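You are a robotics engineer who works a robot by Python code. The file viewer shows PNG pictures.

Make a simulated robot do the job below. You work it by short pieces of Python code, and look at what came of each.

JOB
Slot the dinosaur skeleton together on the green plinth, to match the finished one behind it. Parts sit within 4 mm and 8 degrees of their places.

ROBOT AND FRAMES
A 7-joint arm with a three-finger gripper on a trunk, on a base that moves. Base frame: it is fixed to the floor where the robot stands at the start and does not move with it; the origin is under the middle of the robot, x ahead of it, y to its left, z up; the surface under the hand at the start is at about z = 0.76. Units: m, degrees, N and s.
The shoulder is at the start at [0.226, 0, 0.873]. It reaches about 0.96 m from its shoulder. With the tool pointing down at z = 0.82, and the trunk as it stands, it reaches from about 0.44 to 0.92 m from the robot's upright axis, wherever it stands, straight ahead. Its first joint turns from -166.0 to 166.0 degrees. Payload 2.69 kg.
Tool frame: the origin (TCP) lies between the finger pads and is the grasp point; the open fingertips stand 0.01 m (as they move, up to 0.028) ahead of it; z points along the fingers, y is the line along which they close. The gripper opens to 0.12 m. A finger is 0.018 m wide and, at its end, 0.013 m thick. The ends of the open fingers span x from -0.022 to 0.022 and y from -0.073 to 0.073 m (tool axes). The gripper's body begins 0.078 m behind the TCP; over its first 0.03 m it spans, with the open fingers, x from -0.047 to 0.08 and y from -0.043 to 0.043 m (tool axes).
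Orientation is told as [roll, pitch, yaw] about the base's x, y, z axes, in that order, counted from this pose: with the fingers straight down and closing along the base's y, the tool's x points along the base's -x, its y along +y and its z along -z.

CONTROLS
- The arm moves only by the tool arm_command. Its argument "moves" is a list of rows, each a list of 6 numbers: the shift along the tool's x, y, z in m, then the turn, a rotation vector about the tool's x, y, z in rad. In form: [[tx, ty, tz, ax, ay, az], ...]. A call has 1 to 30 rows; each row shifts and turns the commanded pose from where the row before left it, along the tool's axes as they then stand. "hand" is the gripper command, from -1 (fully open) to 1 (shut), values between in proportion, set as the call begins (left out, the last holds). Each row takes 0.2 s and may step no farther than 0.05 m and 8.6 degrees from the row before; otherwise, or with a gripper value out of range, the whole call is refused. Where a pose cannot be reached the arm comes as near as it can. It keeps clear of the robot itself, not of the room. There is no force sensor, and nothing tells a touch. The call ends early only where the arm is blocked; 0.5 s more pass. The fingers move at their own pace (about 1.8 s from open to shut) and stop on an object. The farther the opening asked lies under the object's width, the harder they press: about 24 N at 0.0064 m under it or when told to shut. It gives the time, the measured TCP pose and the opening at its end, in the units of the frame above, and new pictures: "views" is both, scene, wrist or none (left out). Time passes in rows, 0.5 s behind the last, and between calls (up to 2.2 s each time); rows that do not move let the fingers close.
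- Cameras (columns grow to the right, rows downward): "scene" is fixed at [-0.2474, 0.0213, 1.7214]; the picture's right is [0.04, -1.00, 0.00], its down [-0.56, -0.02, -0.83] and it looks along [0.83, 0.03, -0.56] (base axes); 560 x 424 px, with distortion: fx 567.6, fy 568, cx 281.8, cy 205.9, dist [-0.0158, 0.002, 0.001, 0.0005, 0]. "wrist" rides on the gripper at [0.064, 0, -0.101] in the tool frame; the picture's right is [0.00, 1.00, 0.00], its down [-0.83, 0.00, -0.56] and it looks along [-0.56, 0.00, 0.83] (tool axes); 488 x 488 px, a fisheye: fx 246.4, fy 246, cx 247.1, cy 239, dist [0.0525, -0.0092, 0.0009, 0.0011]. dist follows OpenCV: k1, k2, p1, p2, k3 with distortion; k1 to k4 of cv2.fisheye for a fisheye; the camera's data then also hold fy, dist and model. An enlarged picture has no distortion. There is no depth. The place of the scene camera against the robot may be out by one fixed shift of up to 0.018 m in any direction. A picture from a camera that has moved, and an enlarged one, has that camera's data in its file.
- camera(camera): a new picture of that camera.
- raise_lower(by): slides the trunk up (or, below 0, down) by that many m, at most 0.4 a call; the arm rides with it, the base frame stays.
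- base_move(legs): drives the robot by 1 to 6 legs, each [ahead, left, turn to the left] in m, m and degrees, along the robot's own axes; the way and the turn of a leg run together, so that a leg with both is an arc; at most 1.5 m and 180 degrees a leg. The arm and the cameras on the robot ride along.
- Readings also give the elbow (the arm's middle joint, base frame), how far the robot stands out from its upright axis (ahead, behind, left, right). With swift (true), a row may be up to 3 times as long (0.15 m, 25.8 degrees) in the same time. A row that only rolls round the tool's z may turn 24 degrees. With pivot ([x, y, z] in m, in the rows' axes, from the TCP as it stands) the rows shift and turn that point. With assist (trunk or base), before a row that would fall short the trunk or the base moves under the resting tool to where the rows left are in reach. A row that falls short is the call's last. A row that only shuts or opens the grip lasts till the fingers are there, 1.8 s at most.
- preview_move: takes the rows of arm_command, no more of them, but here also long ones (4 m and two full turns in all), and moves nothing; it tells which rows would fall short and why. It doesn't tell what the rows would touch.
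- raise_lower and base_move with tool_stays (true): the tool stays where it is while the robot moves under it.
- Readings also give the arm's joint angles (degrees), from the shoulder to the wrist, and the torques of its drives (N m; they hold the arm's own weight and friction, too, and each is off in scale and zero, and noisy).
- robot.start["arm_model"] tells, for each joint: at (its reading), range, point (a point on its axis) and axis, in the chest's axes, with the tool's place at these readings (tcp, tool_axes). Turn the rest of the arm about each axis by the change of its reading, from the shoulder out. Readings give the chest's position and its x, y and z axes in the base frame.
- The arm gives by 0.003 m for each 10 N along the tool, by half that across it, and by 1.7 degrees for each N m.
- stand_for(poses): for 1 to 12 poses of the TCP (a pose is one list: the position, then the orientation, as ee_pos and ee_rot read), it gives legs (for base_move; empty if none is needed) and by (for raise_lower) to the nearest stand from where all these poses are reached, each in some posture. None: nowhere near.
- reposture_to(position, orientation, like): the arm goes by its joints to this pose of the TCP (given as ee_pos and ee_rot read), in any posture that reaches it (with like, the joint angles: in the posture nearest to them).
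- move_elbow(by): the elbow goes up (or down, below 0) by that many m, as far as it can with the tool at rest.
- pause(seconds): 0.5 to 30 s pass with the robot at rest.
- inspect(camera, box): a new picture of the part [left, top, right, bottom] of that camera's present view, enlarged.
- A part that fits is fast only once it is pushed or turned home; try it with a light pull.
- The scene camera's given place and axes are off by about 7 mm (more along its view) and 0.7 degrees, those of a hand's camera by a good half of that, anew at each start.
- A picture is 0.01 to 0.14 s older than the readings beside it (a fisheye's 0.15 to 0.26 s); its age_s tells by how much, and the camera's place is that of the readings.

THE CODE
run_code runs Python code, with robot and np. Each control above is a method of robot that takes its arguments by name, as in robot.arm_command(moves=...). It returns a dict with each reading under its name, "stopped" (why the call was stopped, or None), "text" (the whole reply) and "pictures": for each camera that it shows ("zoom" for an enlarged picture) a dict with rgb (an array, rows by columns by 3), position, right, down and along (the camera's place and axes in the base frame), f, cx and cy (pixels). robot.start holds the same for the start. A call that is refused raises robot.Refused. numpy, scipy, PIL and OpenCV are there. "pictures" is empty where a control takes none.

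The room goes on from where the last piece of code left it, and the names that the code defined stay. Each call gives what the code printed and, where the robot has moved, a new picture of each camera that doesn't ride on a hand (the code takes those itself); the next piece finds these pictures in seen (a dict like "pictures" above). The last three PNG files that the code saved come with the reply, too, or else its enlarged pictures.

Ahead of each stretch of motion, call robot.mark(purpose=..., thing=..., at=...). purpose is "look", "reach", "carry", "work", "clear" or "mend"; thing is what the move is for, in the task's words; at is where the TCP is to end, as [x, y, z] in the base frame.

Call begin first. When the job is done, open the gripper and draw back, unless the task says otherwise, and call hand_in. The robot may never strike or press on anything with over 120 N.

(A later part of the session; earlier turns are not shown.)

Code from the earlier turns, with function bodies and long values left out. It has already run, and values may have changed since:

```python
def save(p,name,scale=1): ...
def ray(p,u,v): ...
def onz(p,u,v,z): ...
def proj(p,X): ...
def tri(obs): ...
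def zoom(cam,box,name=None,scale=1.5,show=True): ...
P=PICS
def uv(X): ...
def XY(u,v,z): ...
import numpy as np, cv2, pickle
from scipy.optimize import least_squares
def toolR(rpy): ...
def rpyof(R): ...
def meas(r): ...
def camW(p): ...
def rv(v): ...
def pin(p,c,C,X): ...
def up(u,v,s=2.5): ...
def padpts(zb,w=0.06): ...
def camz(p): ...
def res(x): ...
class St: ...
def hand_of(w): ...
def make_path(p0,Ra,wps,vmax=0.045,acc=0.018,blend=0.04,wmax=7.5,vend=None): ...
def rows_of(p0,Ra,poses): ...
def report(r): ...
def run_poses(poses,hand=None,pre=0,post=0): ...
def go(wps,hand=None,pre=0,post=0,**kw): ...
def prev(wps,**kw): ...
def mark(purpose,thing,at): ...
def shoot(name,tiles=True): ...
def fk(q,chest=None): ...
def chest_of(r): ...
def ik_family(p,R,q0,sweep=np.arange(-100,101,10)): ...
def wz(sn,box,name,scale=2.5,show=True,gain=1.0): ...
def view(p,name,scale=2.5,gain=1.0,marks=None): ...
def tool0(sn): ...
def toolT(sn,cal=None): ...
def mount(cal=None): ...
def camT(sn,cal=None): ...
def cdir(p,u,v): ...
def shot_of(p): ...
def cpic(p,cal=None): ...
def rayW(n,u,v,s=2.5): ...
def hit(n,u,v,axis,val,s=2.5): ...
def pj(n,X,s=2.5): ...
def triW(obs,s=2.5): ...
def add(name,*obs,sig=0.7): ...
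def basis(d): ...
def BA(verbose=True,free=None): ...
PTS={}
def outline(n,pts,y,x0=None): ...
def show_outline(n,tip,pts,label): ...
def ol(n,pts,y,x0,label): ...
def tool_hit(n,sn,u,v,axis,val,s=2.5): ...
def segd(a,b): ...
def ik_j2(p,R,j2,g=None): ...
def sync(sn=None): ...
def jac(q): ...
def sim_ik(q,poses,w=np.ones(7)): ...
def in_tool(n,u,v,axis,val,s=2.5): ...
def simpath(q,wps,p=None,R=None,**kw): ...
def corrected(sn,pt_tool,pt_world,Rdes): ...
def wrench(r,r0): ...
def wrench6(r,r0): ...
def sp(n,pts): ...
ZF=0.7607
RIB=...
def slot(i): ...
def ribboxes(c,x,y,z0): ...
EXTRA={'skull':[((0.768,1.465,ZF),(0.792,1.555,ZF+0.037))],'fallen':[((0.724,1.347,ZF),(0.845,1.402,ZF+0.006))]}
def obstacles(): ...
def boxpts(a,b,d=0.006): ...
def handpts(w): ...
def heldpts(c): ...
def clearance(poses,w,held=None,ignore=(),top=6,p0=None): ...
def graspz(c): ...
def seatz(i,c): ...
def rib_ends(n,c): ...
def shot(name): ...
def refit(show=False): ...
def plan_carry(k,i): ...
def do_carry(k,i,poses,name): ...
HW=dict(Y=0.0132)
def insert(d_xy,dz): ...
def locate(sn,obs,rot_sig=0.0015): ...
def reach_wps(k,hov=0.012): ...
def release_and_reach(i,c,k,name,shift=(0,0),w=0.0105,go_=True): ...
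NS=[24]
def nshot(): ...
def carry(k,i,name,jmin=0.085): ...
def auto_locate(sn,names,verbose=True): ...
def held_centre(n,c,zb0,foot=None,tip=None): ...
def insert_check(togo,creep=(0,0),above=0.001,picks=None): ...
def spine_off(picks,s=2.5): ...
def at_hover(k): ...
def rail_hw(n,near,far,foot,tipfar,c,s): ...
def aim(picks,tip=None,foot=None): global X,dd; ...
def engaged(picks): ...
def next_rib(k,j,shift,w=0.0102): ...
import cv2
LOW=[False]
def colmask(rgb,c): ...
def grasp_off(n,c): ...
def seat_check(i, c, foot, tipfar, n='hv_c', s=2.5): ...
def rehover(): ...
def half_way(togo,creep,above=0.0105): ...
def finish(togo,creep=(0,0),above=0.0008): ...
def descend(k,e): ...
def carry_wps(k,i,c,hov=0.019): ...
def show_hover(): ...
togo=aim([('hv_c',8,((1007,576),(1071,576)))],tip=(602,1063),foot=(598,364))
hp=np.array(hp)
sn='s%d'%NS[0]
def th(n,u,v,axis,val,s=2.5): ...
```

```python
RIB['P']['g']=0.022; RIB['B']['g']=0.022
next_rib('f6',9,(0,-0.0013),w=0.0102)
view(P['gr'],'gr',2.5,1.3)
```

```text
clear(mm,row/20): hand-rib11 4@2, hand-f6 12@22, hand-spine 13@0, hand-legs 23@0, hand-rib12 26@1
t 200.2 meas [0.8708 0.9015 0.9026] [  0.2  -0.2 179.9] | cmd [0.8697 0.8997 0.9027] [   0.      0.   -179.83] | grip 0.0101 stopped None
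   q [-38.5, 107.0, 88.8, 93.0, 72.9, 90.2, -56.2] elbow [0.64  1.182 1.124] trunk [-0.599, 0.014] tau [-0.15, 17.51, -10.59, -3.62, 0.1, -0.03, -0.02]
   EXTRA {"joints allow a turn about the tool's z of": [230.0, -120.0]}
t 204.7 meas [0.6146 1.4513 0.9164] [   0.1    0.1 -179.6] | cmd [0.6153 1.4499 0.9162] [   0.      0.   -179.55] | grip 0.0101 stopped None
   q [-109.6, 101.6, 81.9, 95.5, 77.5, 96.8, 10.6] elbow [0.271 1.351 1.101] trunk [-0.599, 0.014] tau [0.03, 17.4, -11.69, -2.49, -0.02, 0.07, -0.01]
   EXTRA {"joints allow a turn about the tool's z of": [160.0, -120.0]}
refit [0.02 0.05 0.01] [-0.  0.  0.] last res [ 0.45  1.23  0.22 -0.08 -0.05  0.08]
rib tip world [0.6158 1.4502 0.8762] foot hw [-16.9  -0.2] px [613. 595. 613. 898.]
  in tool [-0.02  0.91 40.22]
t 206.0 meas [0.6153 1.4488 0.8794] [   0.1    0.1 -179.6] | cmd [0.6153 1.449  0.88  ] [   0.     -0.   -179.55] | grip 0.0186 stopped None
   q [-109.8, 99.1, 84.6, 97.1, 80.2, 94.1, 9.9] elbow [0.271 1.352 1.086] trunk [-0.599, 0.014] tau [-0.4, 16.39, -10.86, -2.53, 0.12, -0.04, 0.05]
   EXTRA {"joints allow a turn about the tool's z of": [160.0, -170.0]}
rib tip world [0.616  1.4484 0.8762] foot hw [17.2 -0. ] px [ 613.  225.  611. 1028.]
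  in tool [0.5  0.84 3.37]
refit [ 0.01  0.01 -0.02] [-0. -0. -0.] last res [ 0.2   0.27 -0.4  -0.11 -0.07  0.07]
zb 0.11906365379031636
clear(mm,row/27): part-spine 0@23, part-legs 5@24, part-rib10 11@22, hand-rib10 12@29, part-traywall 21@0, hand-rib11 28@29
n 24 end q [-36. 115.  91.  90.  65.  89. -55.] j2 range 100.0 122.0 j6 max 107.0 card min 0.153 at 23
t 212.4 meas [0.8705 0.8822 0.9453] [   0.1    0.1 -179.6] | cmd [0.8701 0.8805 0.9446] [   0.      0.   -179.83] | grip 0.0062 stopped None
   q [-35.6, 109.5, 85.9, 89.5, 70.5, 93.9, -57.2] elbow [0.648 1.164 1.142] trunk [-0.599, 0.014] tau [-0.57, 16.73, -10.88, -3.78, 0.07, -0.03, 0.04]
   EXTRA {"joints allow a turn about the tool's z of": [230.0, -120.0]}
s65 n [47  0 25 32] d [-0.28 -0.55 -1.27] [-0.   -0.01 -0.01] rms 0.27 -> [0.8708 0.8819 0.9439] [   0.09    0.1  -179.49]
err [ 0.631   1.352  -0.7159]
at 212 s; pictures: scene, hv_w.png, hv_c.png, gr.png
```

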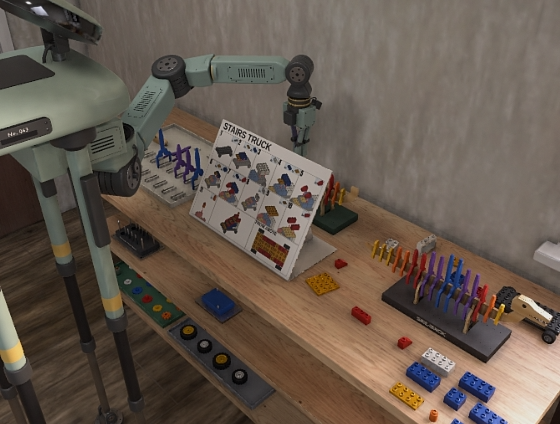

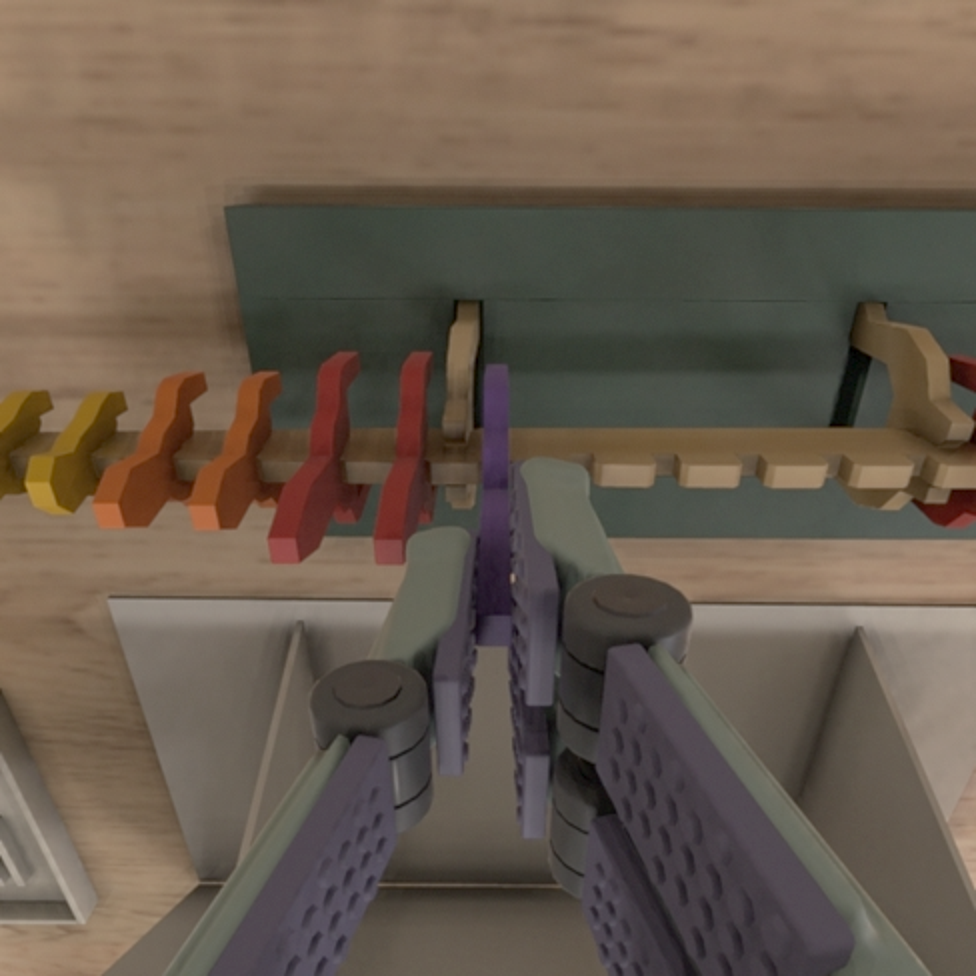

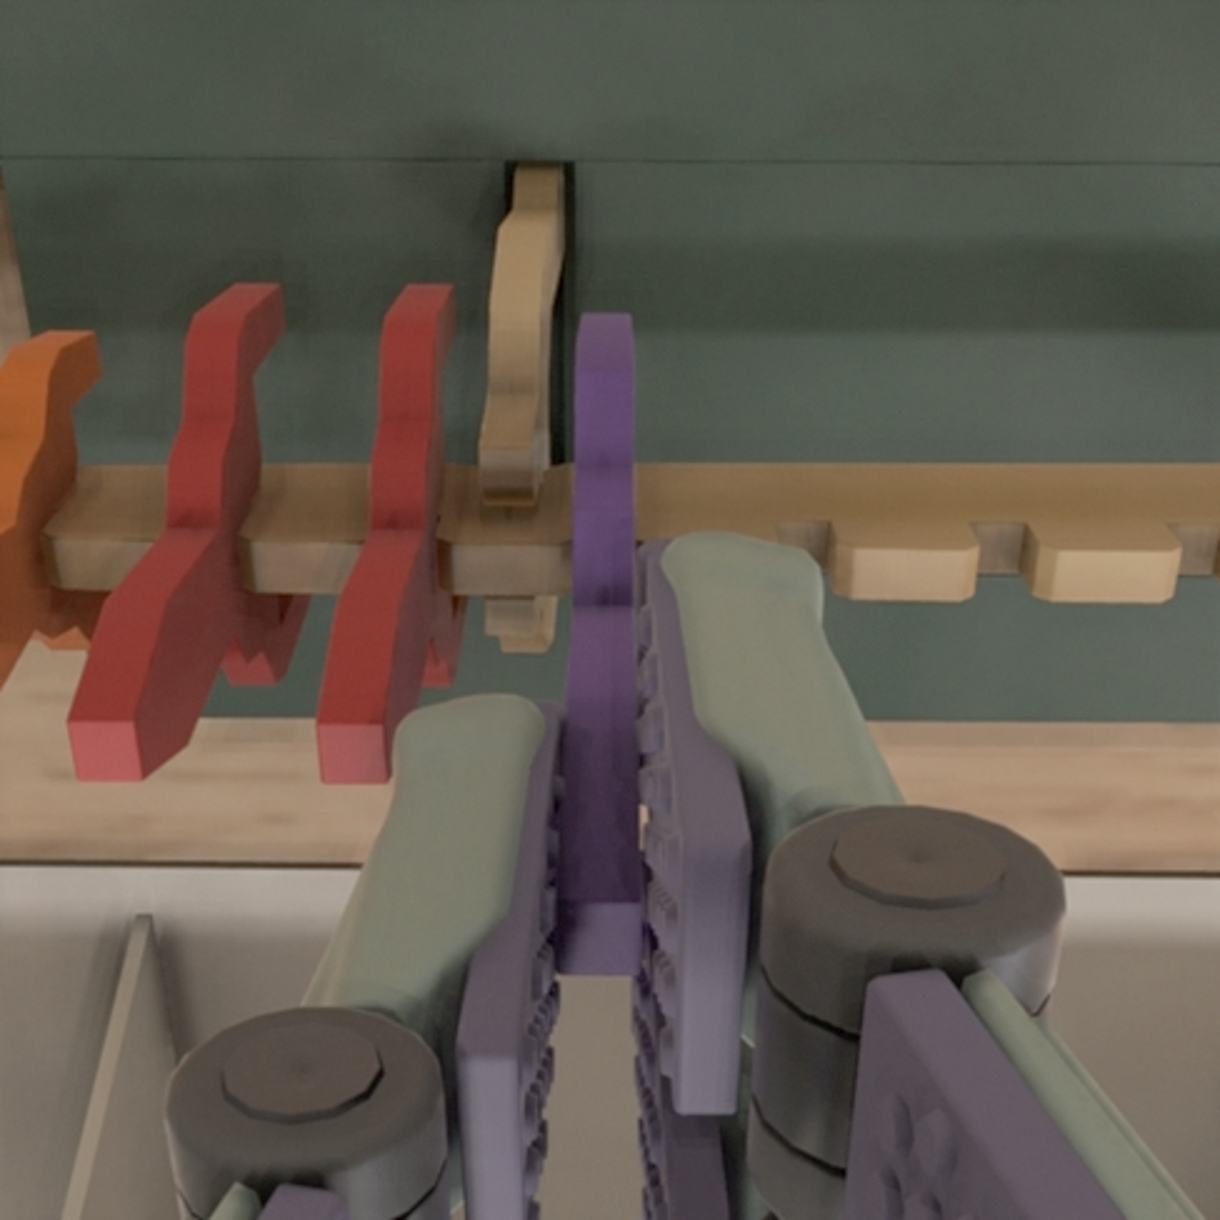

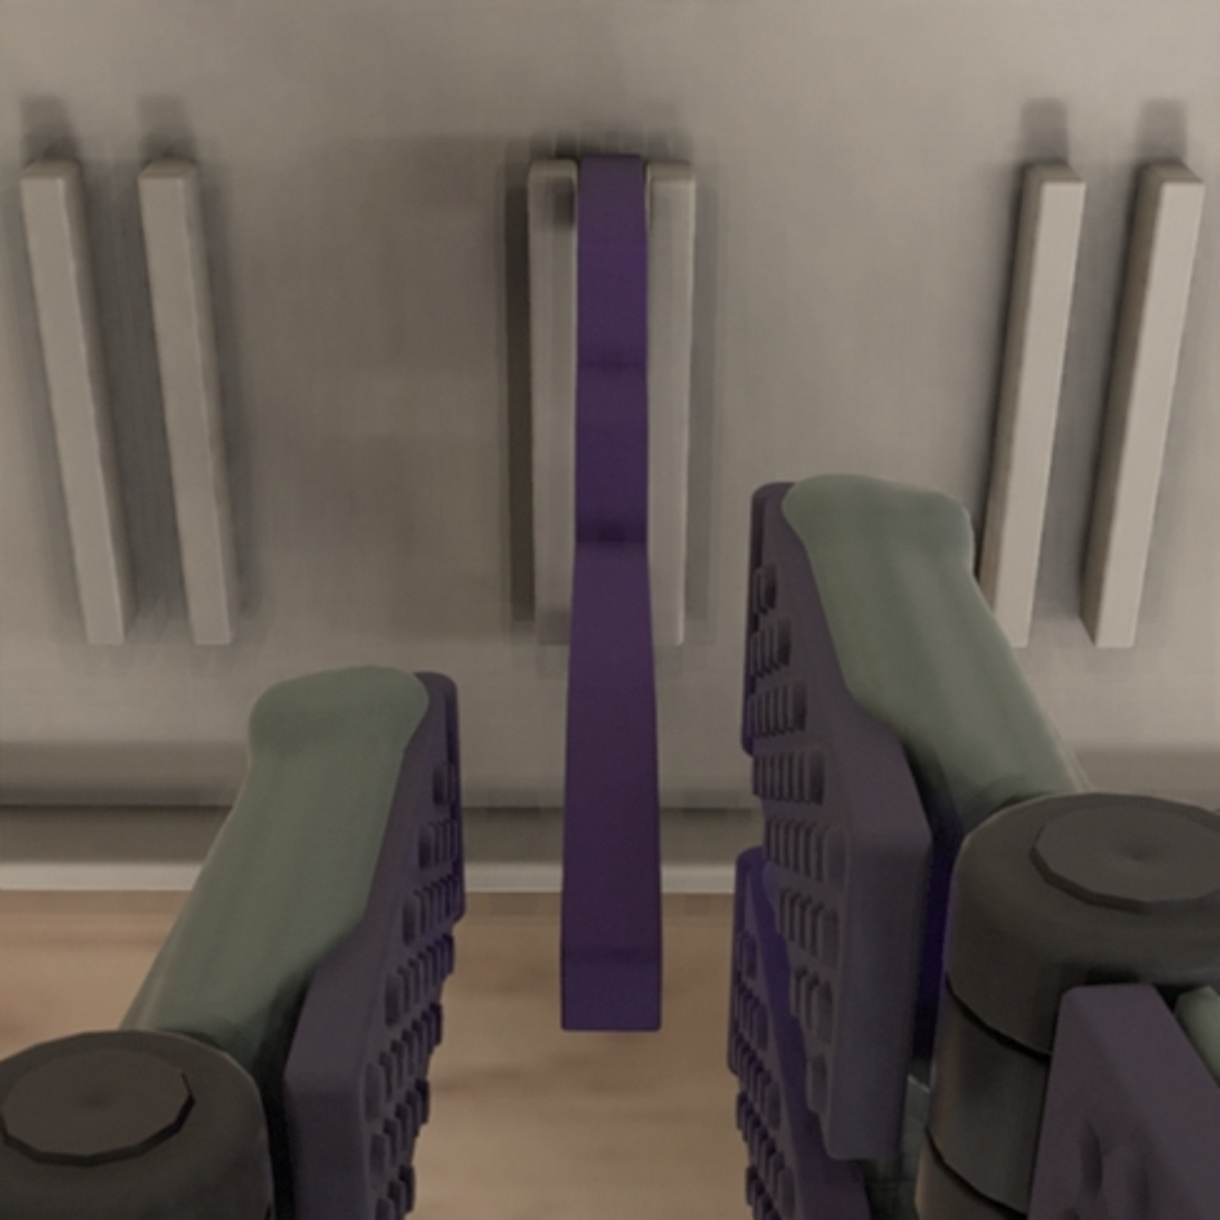

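```python
rail_hw('gr',(672,180),(667,645),(612,156),(611,1030),'P',2.5)
print(hit('gr',611,955,2,ZF+0.1155,2.5),hit('gr',611,1030,2,ZF+0.1155,2.5),hit('gr',612,156,2,ZF,2.5))
seat_check(10,'R',(430,285),(355,783)); seat_check(11,'R',(258,284),(110,780))
```

```text
P floor 0.7595 hw 24.48 tip -3.24
[0.6178 1.4485 0.8762] [0.6126 1.4484 0.8762] [0.6397 1.4486 0.7607]
rib 10 foot [-0.6  1.3] tip [-0.3  0.9] (if seated)
rib 11 foot [-0.8  0.9] tip [-0.6  0.7] (if seated)
at 212 s; pictures: none, as the robot has not moved
```

```python
HW['P']=0.0245
def colmask(rgb,c):
    hsv=cv2.cvtColor(cv2.GaussianBlur(rgb,(3,3),0),cv2.COLOR_RGB2HSV).astype(int); h,s,v=hsv[...,0],hsv[...,1],hsv[...,2]
    if LOW[0]: return {'Y':(h>=12)&(h<=30)&(s>105),'O':(h>=3)&(h<=15)&(s>105),'R':((h<=6)|(h>=170))&(s>95),'P':(h>=125)&(h<=155)&(s>85),'B':(h>=100)&(h<=122)&(s>85)}[c]&(v>12)
    return {'Y':(h>=14)&(h<=30)&(s>170),'O':(h>=4)&(h<=15)&(s>165),'R':((h<=4)|(h>=172))&(s>130),'P':(h>=125)&(h<=155)&(s>85),'B':(h>=100)&(h<=120)&(s>100)}[c]&(v>12)
grasp_off('gr','P'); grasp_off('th','P')
togo=aim([('hv_c',8,((777,521),(831,521))),('hv_c',7,((971,522),(1028,522)))],tip=(598,975),foot=(605,313))
```

```text
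rib tip world [0.6159 1.4484 0.8762] foot hw [20.7  0.2] px [ 611.  190.  611. 1030.]
  tip and foot disagree: using the foot
  in tool [-3.44  0.81  3.36]
rib tip world [0.6156 1.4501 0.8762] foot hw [21.6  0.3] px [613. 270. 614. 900.]
  tip and foot disagree: using the foot
  in tool [-3.17  0.96 40.22]
px foot [606. 314.] tip [598. 976.] | foot [ -8.26  -0.11 127.95] tip [-4.1  -0.14 12.45]
slot 8 d [-0.77  0.74] w 6.1
slot 7 d [-0.54  0.83] w 6.4
to go [ 4.66 -0.5  -9.82] hover err [ 0.63  1.35 -0.72]
at 212 s; pictures: none, as the robot has not moved
```

```python
print([k for k in P.keys()])
print(EXTRA)
import inspect as _i
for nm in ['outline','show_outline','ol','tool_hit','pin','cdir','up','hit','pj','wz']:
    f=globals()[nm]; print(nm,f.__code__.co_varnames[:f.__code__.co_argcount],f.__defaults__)
sn='s%d'%NS[0]; wz(sn,[215,140,280,205],'cl1',gain=1.6,show=False); view(P['cl1'],'cl1',2.5,1.8)
wz(sn,[215,180,280,245],'cl2',gain=1.6,show=False); view(P['cl2'],'cl2',2.5,1.8)
```

```text
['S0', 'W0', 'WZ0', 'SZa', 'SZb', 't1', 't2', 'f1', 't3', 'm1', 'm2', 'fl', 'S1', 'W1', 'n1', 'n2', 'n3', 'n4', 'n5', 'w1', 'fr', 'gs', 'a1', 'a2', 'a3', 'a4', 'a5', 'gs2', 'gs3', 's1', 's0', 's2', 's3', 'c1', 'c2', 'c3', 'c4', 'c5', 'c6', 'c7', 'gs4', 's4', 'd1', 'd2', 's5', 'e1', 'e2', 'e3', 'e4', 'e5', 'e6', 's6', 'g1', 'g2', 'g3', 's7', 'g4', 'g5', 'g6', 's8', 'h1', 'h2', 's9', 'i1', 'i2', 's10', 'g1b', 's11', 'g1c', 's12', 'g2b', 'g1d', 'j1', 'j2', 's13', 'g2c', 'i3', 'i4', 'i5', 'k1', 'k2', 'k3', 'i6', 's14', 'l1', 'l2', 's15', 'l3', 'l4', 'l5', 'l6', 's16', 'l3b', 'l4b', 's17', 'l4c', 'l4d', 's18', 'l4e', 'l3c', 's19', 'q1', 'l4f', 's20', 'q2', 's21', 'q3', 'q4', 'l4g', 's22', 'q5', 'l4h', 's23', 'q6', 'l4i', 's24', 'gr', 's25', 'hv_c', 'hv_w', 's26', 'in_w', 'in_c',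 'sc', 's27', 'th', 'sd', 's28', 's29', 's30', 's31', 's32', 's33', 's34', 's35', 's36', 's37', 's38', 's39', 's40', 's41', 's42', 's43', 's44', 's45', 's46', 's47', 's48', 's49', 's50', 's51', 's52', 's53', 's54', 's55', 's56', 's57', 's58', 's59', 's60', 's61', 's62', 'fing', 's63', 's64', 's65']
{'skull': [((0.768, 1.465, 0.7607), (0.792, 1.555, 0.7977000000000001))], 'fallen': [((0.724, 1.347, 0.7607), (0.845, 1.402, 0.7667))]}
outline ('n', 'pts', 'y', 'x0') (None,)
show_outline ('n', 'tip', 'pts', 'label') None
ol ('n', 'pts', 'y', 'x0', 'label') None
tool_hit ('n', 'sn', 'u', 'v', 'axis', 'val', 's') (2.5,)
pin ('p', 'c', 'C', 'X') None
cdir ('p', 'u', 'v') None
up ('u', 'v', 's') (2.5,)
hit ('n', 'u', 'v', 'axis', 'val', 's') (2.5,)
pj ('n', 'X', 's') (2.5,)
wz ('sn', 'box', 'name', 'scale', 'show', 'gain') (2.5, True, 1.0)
at 212 s; pictures: cl1.png, cl2.png
```

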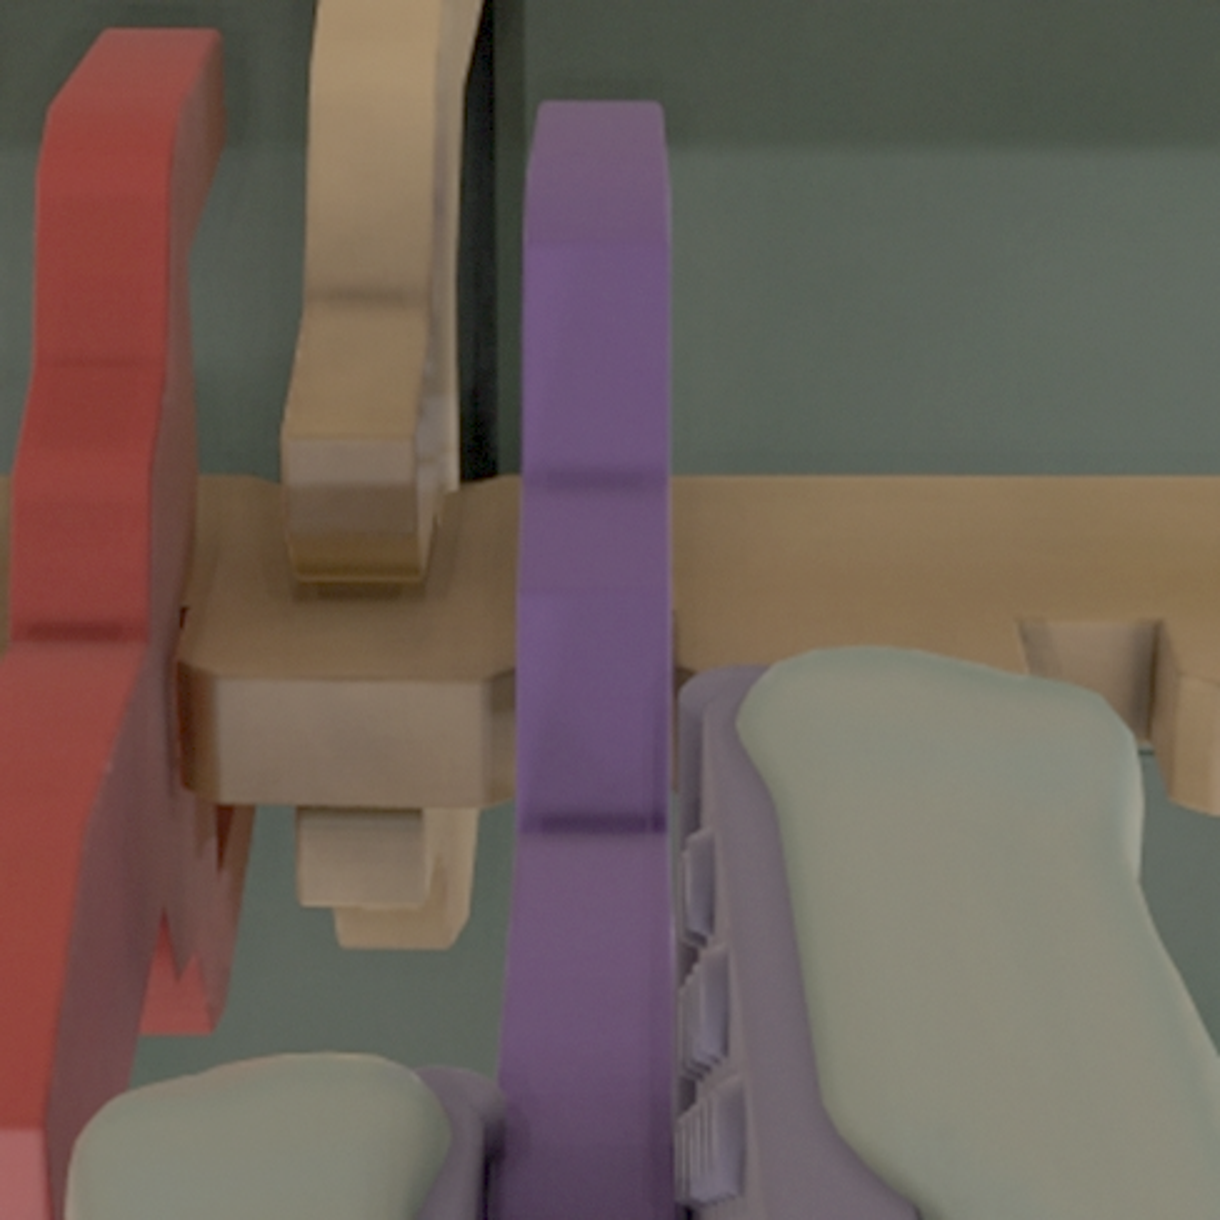

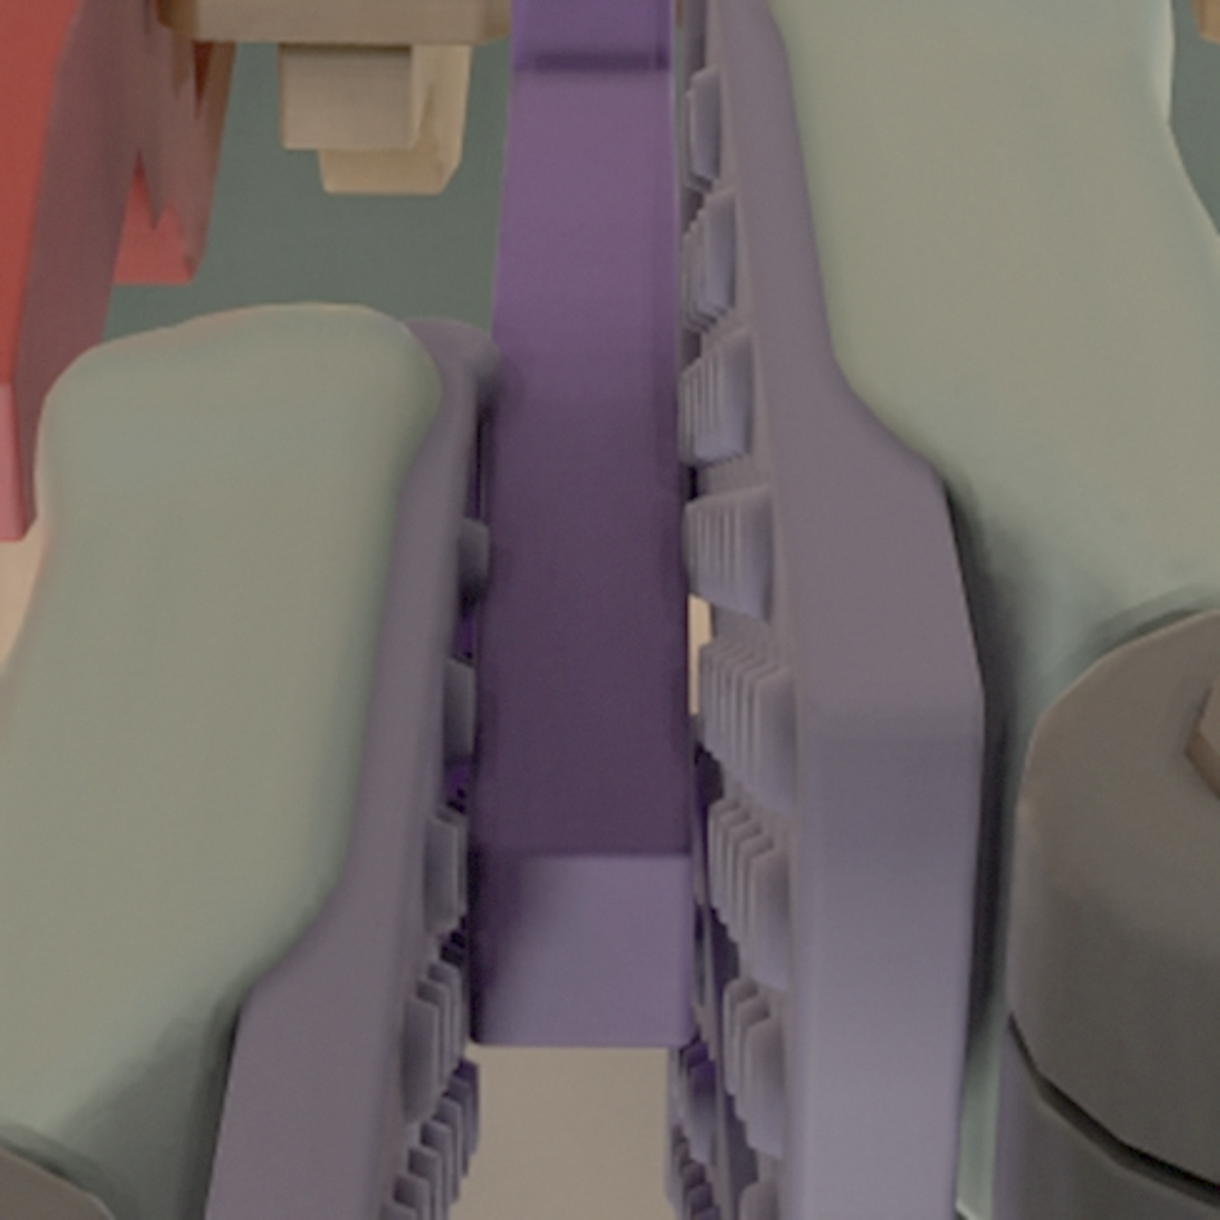

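```python
def ortho(n,x0,x1,y0,y1,z,res=0.00015):
    xs=np.arange(x1,x0,-res); ys=np.arange(y1,y0,-res); Y,Xg=np.meshgrid(ys,xs); Q=np.stack([Xg.ravel(),Y.ravel(),np.full(Xg.size,z)],1)
    uv_=np.array(pj(n,Q,1.0)).reshape(-1,2)-0.5
    return cv2.remap(P[n]['rgb'],uv_[:,0].reshape(Xg.shape).astype(np.float32),uv_[:,1].reshape(Xg.shape).astype(np.float32),cv2.INTER_CUBIC)
corn=np.array([[0.726,1.395,0.7667],[0.733,1.351,0.7667],[0.843,1.3965,0.7667]])
keys=list(P.keys())
for n in keys[keys.index('s9'):]:
    try:
        uv_=np.array(pj(n,corn,1.0)).reshape(-1,2); H,Wd=P[n]['rgb'].shape[:2]
        if (uv_>0).all() and (uv_[:,0]<Wd).all() and (uv_[:,1]<H).all(): 
            d=np.linalg.norm(uv_[0]-uv_[2]); d2=np.linalg.norm(uv_[0]-uv_[1])
            if d>50: print(n,round(d),round(d2))
    except Exception as e: pass
```

```text
k2 194 65
k3 322 107
s14 139 44
l2 204 68
s23 140 43
s43 129 35
s44 148 36
s45 148 37
at 212 s; pictures: none, as the robot has not moved
```

```python
from PIL import Image
im=ortho('k3',0.705,0.86,1.325,1.425,ZF+0.006); im=np.clip(im*1.4,0,255).astype(np.uint8); Image.fromarray(im).save('ortho.png')
view(P['k3'],'k3',2,1.3)
print(toolT(shot_of(P['k3'])))
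```

```text
Traceback (most recent call last):
  File "code113", line 4, in <module>
    print(toolT(shot_of(P['k3'])))
          ~~~~~^^^^^^^^^^^^^^^^^^
KeyError: 'scene'
at 212 s; pictures: ortho.png, k3.png
```

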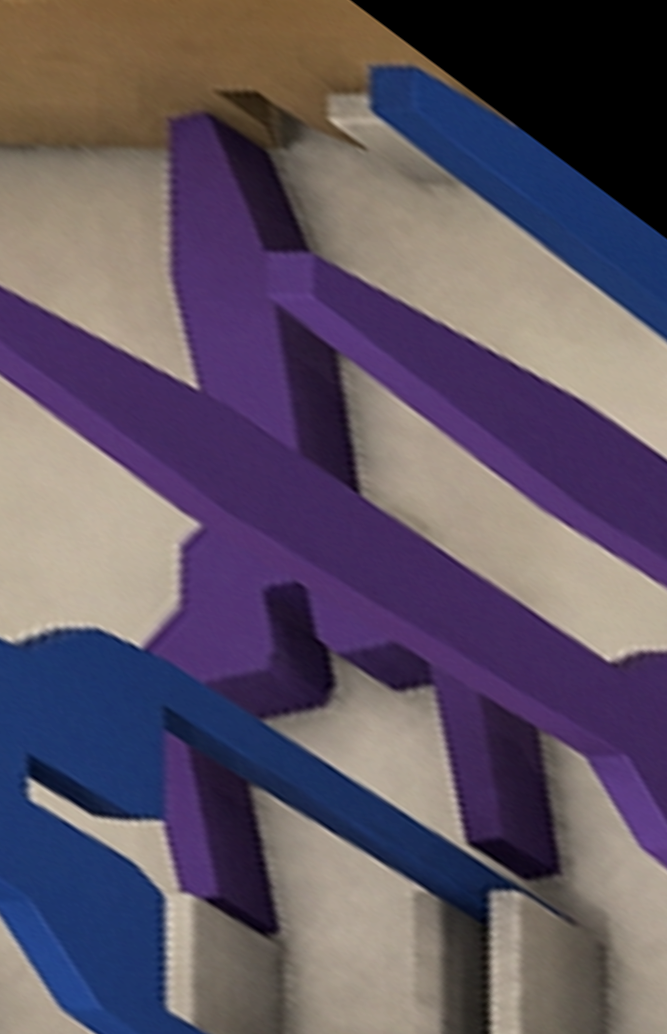

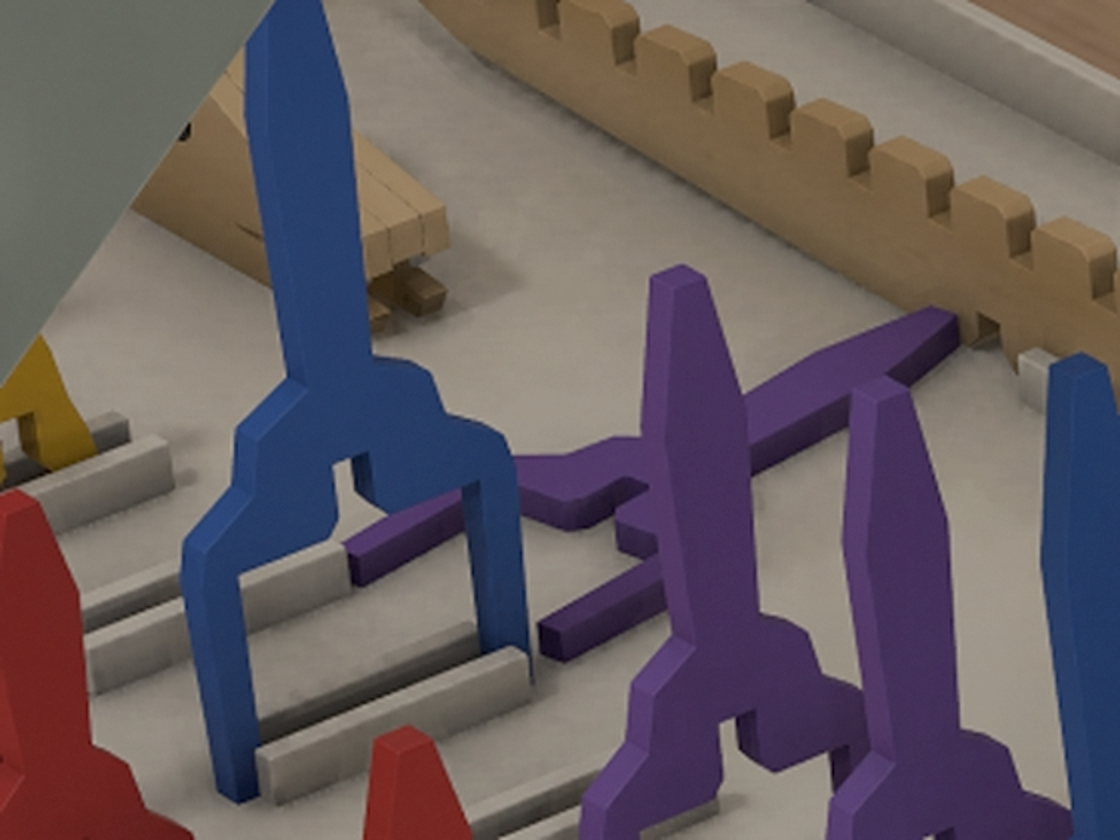

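```python
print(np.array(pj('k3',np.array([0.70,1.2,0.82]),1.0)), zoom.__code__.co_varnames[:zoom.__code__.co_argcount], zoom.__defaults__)
r=robot.inspect(camera='scene',box=[150,135,210,200]); P['sp1']=r['pictures']['zoom']; print({k:(v.shape if k=='rgb' else v) for k,v in P['sp1'].items()}); print({k:(v.shape if k=='rgb' else v) for k,v in P['k3'].items()})
view(P['sp1'],'sp1',2.5,1.3)
```

```text
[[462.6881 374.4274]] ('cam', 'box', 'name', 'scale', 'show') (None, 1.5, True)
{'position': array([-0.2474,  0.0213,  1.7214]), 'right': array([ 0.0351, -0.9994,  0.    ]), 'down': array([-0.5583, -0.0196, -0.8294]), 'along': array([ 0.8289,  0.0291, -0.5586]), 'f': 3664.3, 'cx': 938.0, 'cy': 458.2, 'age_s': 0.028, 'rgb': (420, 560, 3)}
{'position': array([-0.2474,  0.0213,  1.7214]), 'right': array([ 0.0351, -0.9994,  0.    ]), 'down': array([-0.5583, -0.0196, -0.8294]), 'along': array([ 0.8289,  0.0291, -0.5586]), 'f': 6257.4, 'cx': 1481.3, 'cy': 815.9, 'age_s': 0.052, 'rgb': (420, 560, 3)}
at 212 s; pictures: sp1.png
```

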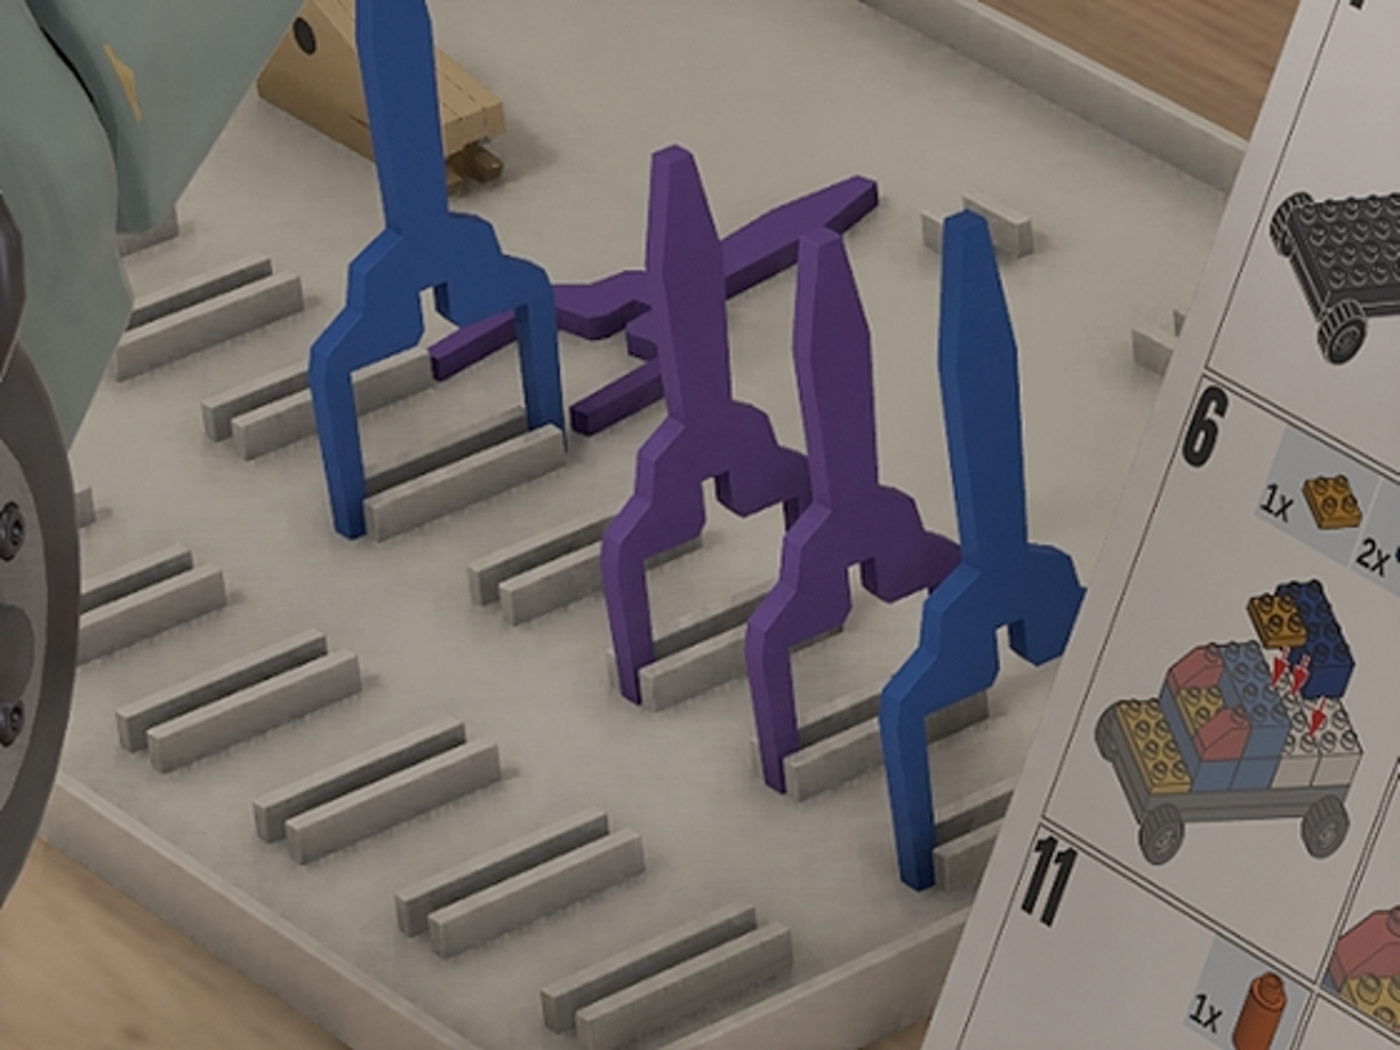

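```python
def ortho_y(n,x0,x1,z0,z1,y,res=0.000125):
    xs=np.arange(x0,x1,res); zs=np.arange(z1,z0,-res); Xg,Z=np.meshgrid(xs,zs); Q=np.stack([Xg.ravel(),np.full(Xg.size,y),Z.ravel()],1)
    uv_=np.array(pj(n,Q,1.0)).reshape(-1,2)-0.5
    return cv2.remap(P[n]['rgb'],uv_[:,0].reshape(Xg.shape).astype(np.float32),uv_[:,1].reshape(Xg.shape).astype(np.float32),cv2.INTER_CUBIC)
r=robot.inspect(camera='scene',box=[160,130,205,190]); P['sp2']=r['pictures']['zoom']
ims=[]
for k in ['b2','b4']:
    cx=PTS[k][0]; im=ortho_y('sp2',cx-0.04,cx+0.04,ZF-0.005,ZF+0.145,PTS[k][1]-0.003); im=np.clip(im*1.6,0,255).astype(np.uint8).copy()
    for j in range(0,15): cv2.line(im,(0,1160-80*j),(12,1160-80*j),(255,255,255),1); cv2.putText(im,str(10*j),(14,1165-80*j),0,0.5,(255,255,255),1)
    cv2.line(im,(320,0),(320,1200),(255,255,0),1); ims.append(im)
Image.fromarray(np.hstack([i[:1200,:640] for i in ims])).save('outl.png')
```

```text
at 212 s; pictures: outl.png
```

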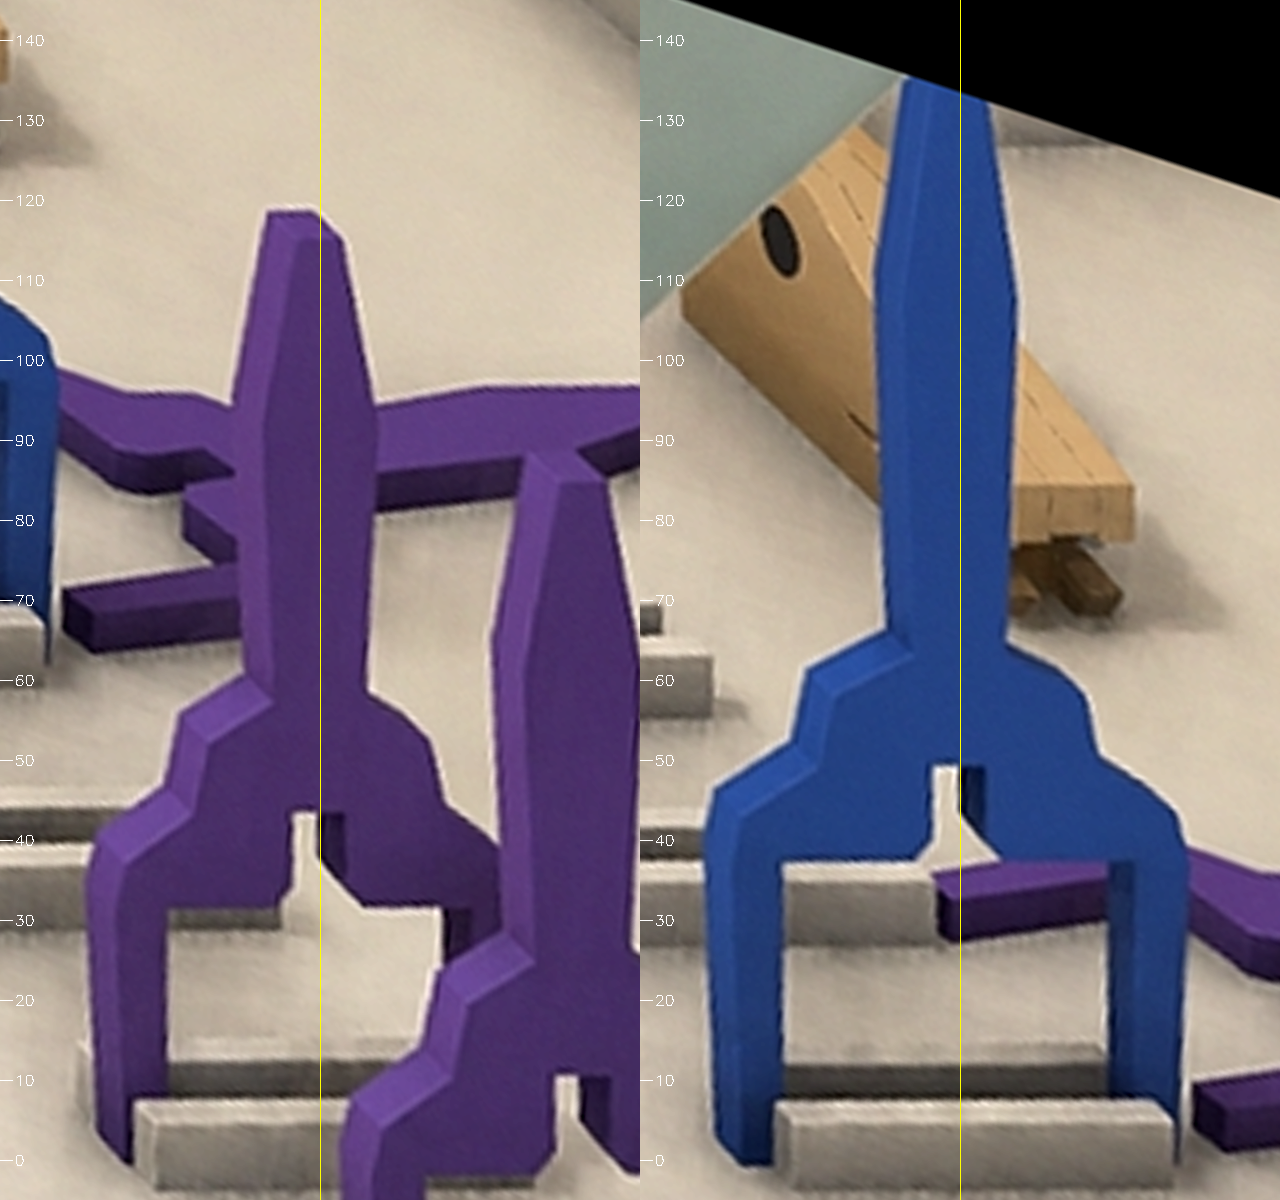

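```python
OUT={'P':dict(foot=(24.3,0),knee2=(25.6,32),knee=(24.0,37.2),notch=(15.6,44.0),sh=(13.6,52.3),neck=(5.8,57.8),wide=(7.1,91.5),tipn=(2.75,115.3),tipf=(-2.75,115.3),slot=(0,43.6)),
     'B':dict(foot=(27.3,0),knee2=(28.6,37.6),knee=(27.0,42.8),notch=(17.6,49.6),sh=(15.6,58),neck=(5.8,63.5),wide=(7.1,108),tipn=(2.75,137.5),tipf=(-2.75,137.5),slot=(0,49.4))}
def rib_pt(c,f,q):
    a,b=np.array(OUT[c][f])/1000; b-=OUT[c]['slot'][1]/1000; x0,z0,al=q
    return np.array([x0+a*np.cos(al)+b*np.sin(al),0,z0+a*np.sin(al)-b*np.cos(al)])   # tool frame; al>0: tip toward +x
def fit_held(c,obs,z0,sz=0.01,verbose=True):
    c0,C0=mount()
    def res(q):
        out=[]
        for n,f,v in obs:
            Xp=rib_pt(c,f,q); vv=(pin(P[n],c0,C0,Xp)[0,1]+0.5)*2.5; out.append((vv-v)/P[n]['f']/2.5*np.linalg.norm(Xp-c0)/0.0002)
        return np.array(out+[(q[1]-z0)/sz])
    s=least_squares(res,[0,z0,0],x_scale=[0.001,0.001,0.01]); C=np.linalg.inv(s.jac.T@s.jac)
    if verbose: print('slot top in tool x %.2f z %.2f mm, turn %.2f deg; sd'%(s.x[0]*1000,s.x[1]*1000,np.degrees(s.x[2])),(np.sqrt(np.diag(C))*[1000,1000,57.3]).round(2),'res(mm)',(res(s.x)[:-1]*0.2).round(2))
    return s.x
q0=fit_held('P',[('gr','foot',156),('gr','notch',362),('gr','neck',540),('gr','tipn',955),('gr','tipf',1030)],0.1191-0.0436)
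obs=[('cl1','foot',101),('cl1','notch',483),('cl1','sh',590),('cl1','neck',828),('cl2','tipn',855),('cl2','tipf',1047)]
q1=fit_held('P',obs,0.1191-0.0436)
c0,C0=mount()
for f in ['knee2','knee','wide']: print(f,[(pin(P[n],c0,C0,rib_pt('P',f,q1))[0,1]+0.5)*2.5 for n in ('cl1','cl2')])
t,R=toolT('s65'); print(t+R@rib_pt('P','slot',q1), slot(9))
```

```text
slot top in tool x 2.30 z 68.00 mm, turn 1.52 deg; sd [0.71 2.24 0.54] res(mm) [-0.14  0.19  0.07 -0.38  0.27]
slot top in tool x -1.70 z 70.37 mm, turn 4.80 deg; sd [0.69 2.14 0.46] res(mm) [-0.09  0.12 -0.12  0.17 -0.1   0.02]
knee2 [np.float64(169.9082339232291), np.float64(-629.4613519384823)]
knee [np.float64(232.10044752958026), np.float64(-563.7708716781153)]
wide [np.float64(1103.147037322623), np.float64(356.2714534726406)]
[0.8692 0.8817 0.8735] [0.8701 0.8805 0.8499]
at 212 s; pictures: none, as the robot has not moved
```

```python
def edge_w(n,v,ua,ub,half=6,rows=6):
    # sub-pixel left/right edges of the rib near given columns (scaled px), from colour steps
    im=P[n]['rgb'].astype(float); vv=int(v/2.5); prof=im[vv-rows:vv+rows+1].mean(0); g=np.linalg.norm(np.diff(prof,axis=0),axis=1); out=[]
    for u in (ua,ub):
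        j=int(u/2.5); j=j-half+np.argmax(g[j-half:j+half+1]); w=g[j-2:j+3]-g[j-2:j+3].min(); out.append((np.arange(j-2,j+3)+1)@w/w.sum()*2.5)
    return out
def depth(n,v,ua,ub,**k):
    a,b=edge_w(n,v,ua,ub,**k); da=cdir(P[n],*up(a,v)); db=cdir(P[n],*up(b,v)); return 0.006/np.linalg.norm(da/np.linalg.norm(da)-db/np.linalg.norm(db)),a,b
qg=np.array([0.0,0.0755,0.0]); c0,C0=mount()
print('gr')
for f,v,ua,ub in [('neck',540,575,648),('notch',362,577,647),('tipn',955,562,661),('tipf',1010,562,661)]:
    print(f,np.round(depth('gr',v,ua,ub,half=3,rows=3),4),'model',np.linalg.norm(rib_pt('P',f,qg)-c0).round(4))
print('held')
for f,n,v,ua,ub in [('foot','cl1',125,535,664),('knee','cl1',243,526,670),('notch','cl1',470,523,672),('sh','cl1',590,519,674),('neck','cl1',850,515,672),('tipn','cl2',870,472,693)]:
    print(f,np.round(depth(n,v,ua,ub,half=3,rows=3),4),'model(no slide)',np.linalg.norm(rib_pt('P',f,[-0.003,0.0755,0.06])-c0).round(4))
# calibrate feature offsets on the grasp picture, then scan the slide
OFF={}
for f,v in [('foot',156),('notch',362),('neck',540),('tipn',955),('tipf',1030)]:
    Xp=rib_pt('P',f,qg); h_=th('gr',611,v,2,Xp[2]); OFF[f]=h_[0]-Xp[0]
print({k:round(v*1000,2) for k,v in OFF.items()})
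for sl in [-0.002,0,0.002,0.004,0.006]:
    def res(q):
        out=[]
        for n,f,v in obs:
            if f not in OFF: continue
            Xp=rib_pt('P',f,[q[0],0.0755+sl,q[1]])+[OFF[f],0,0]; out.append((th(n,600,v,2,Xp[2])[0]-Xp[0])*1000)
        return out
    s=least_squares(res,[0,0],x_scale=[0.001,0.01]); print('slide',sl,'x %.2f turn %.2f'%(s.x[0]*1000,np.degrees(s.x[1])),np.round(res(s.x),2))
r=robot.inspect(camera='scene',box=[280,115,325,175]); P['sp3']=r['pictures']['zoom']; view(P['sp3'],'sp3',2,1.5)
```

```text
gr
neck [  0.1715 574.4673 648.0249] model 0.1688
notch [  0.1796 576.2025 648.0775] model 0.1789
tipn [  0.1205 560.5537 662.4102] model 0.118
tipf [  0.1227 561.3833 661.2881] model 0.1209
held
foot [  0.2153 535.8979 664.281 ] model(no slide) 0.2223
knee [  0.1854 523.3024 671.0222] model(no slide) 0.1856
notch [  0.1811 521.9628 670.7904] model(no slide) 0.1806
sh [  0.173  516.5326 671.0967] model(no slide) 0.173
neck [  0.1681 513.9393 670.7533] model(no slide) 0.1699
tipn [  0.1133 464.9431 704.9611] model(no slide) 0.1176
{'foot': np.float64(-0.24), 'notch': np.float64(0.54), 'neck': np.float64(0.07), 'tipn': np.float64(-0.76), 'tipf': np.float64(-0.46)}
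slide -0.002 x -2.67 turn 4.44 [ 0.23 -0.35 -0.01  0.25 -0.11]
slide 0 x -3.33 turn 4.02 [ 0.16 -0.25  0.01  0.29 -0.2 ]
slide 0.002 x -3.99 turn 3.59 [ 0.09 -0.16  0.03  0.33 -0.3 ]
slide 0.004 x -4.64 turn 3.16 [ 0.02 -0.06  0.05  0.38 -0.39]
slide 0.006 x -5.30 turn 2.73 [-0.05  0.04  0.07  0.42 -0.48]
at 212 s; pictures: sp3.png
```

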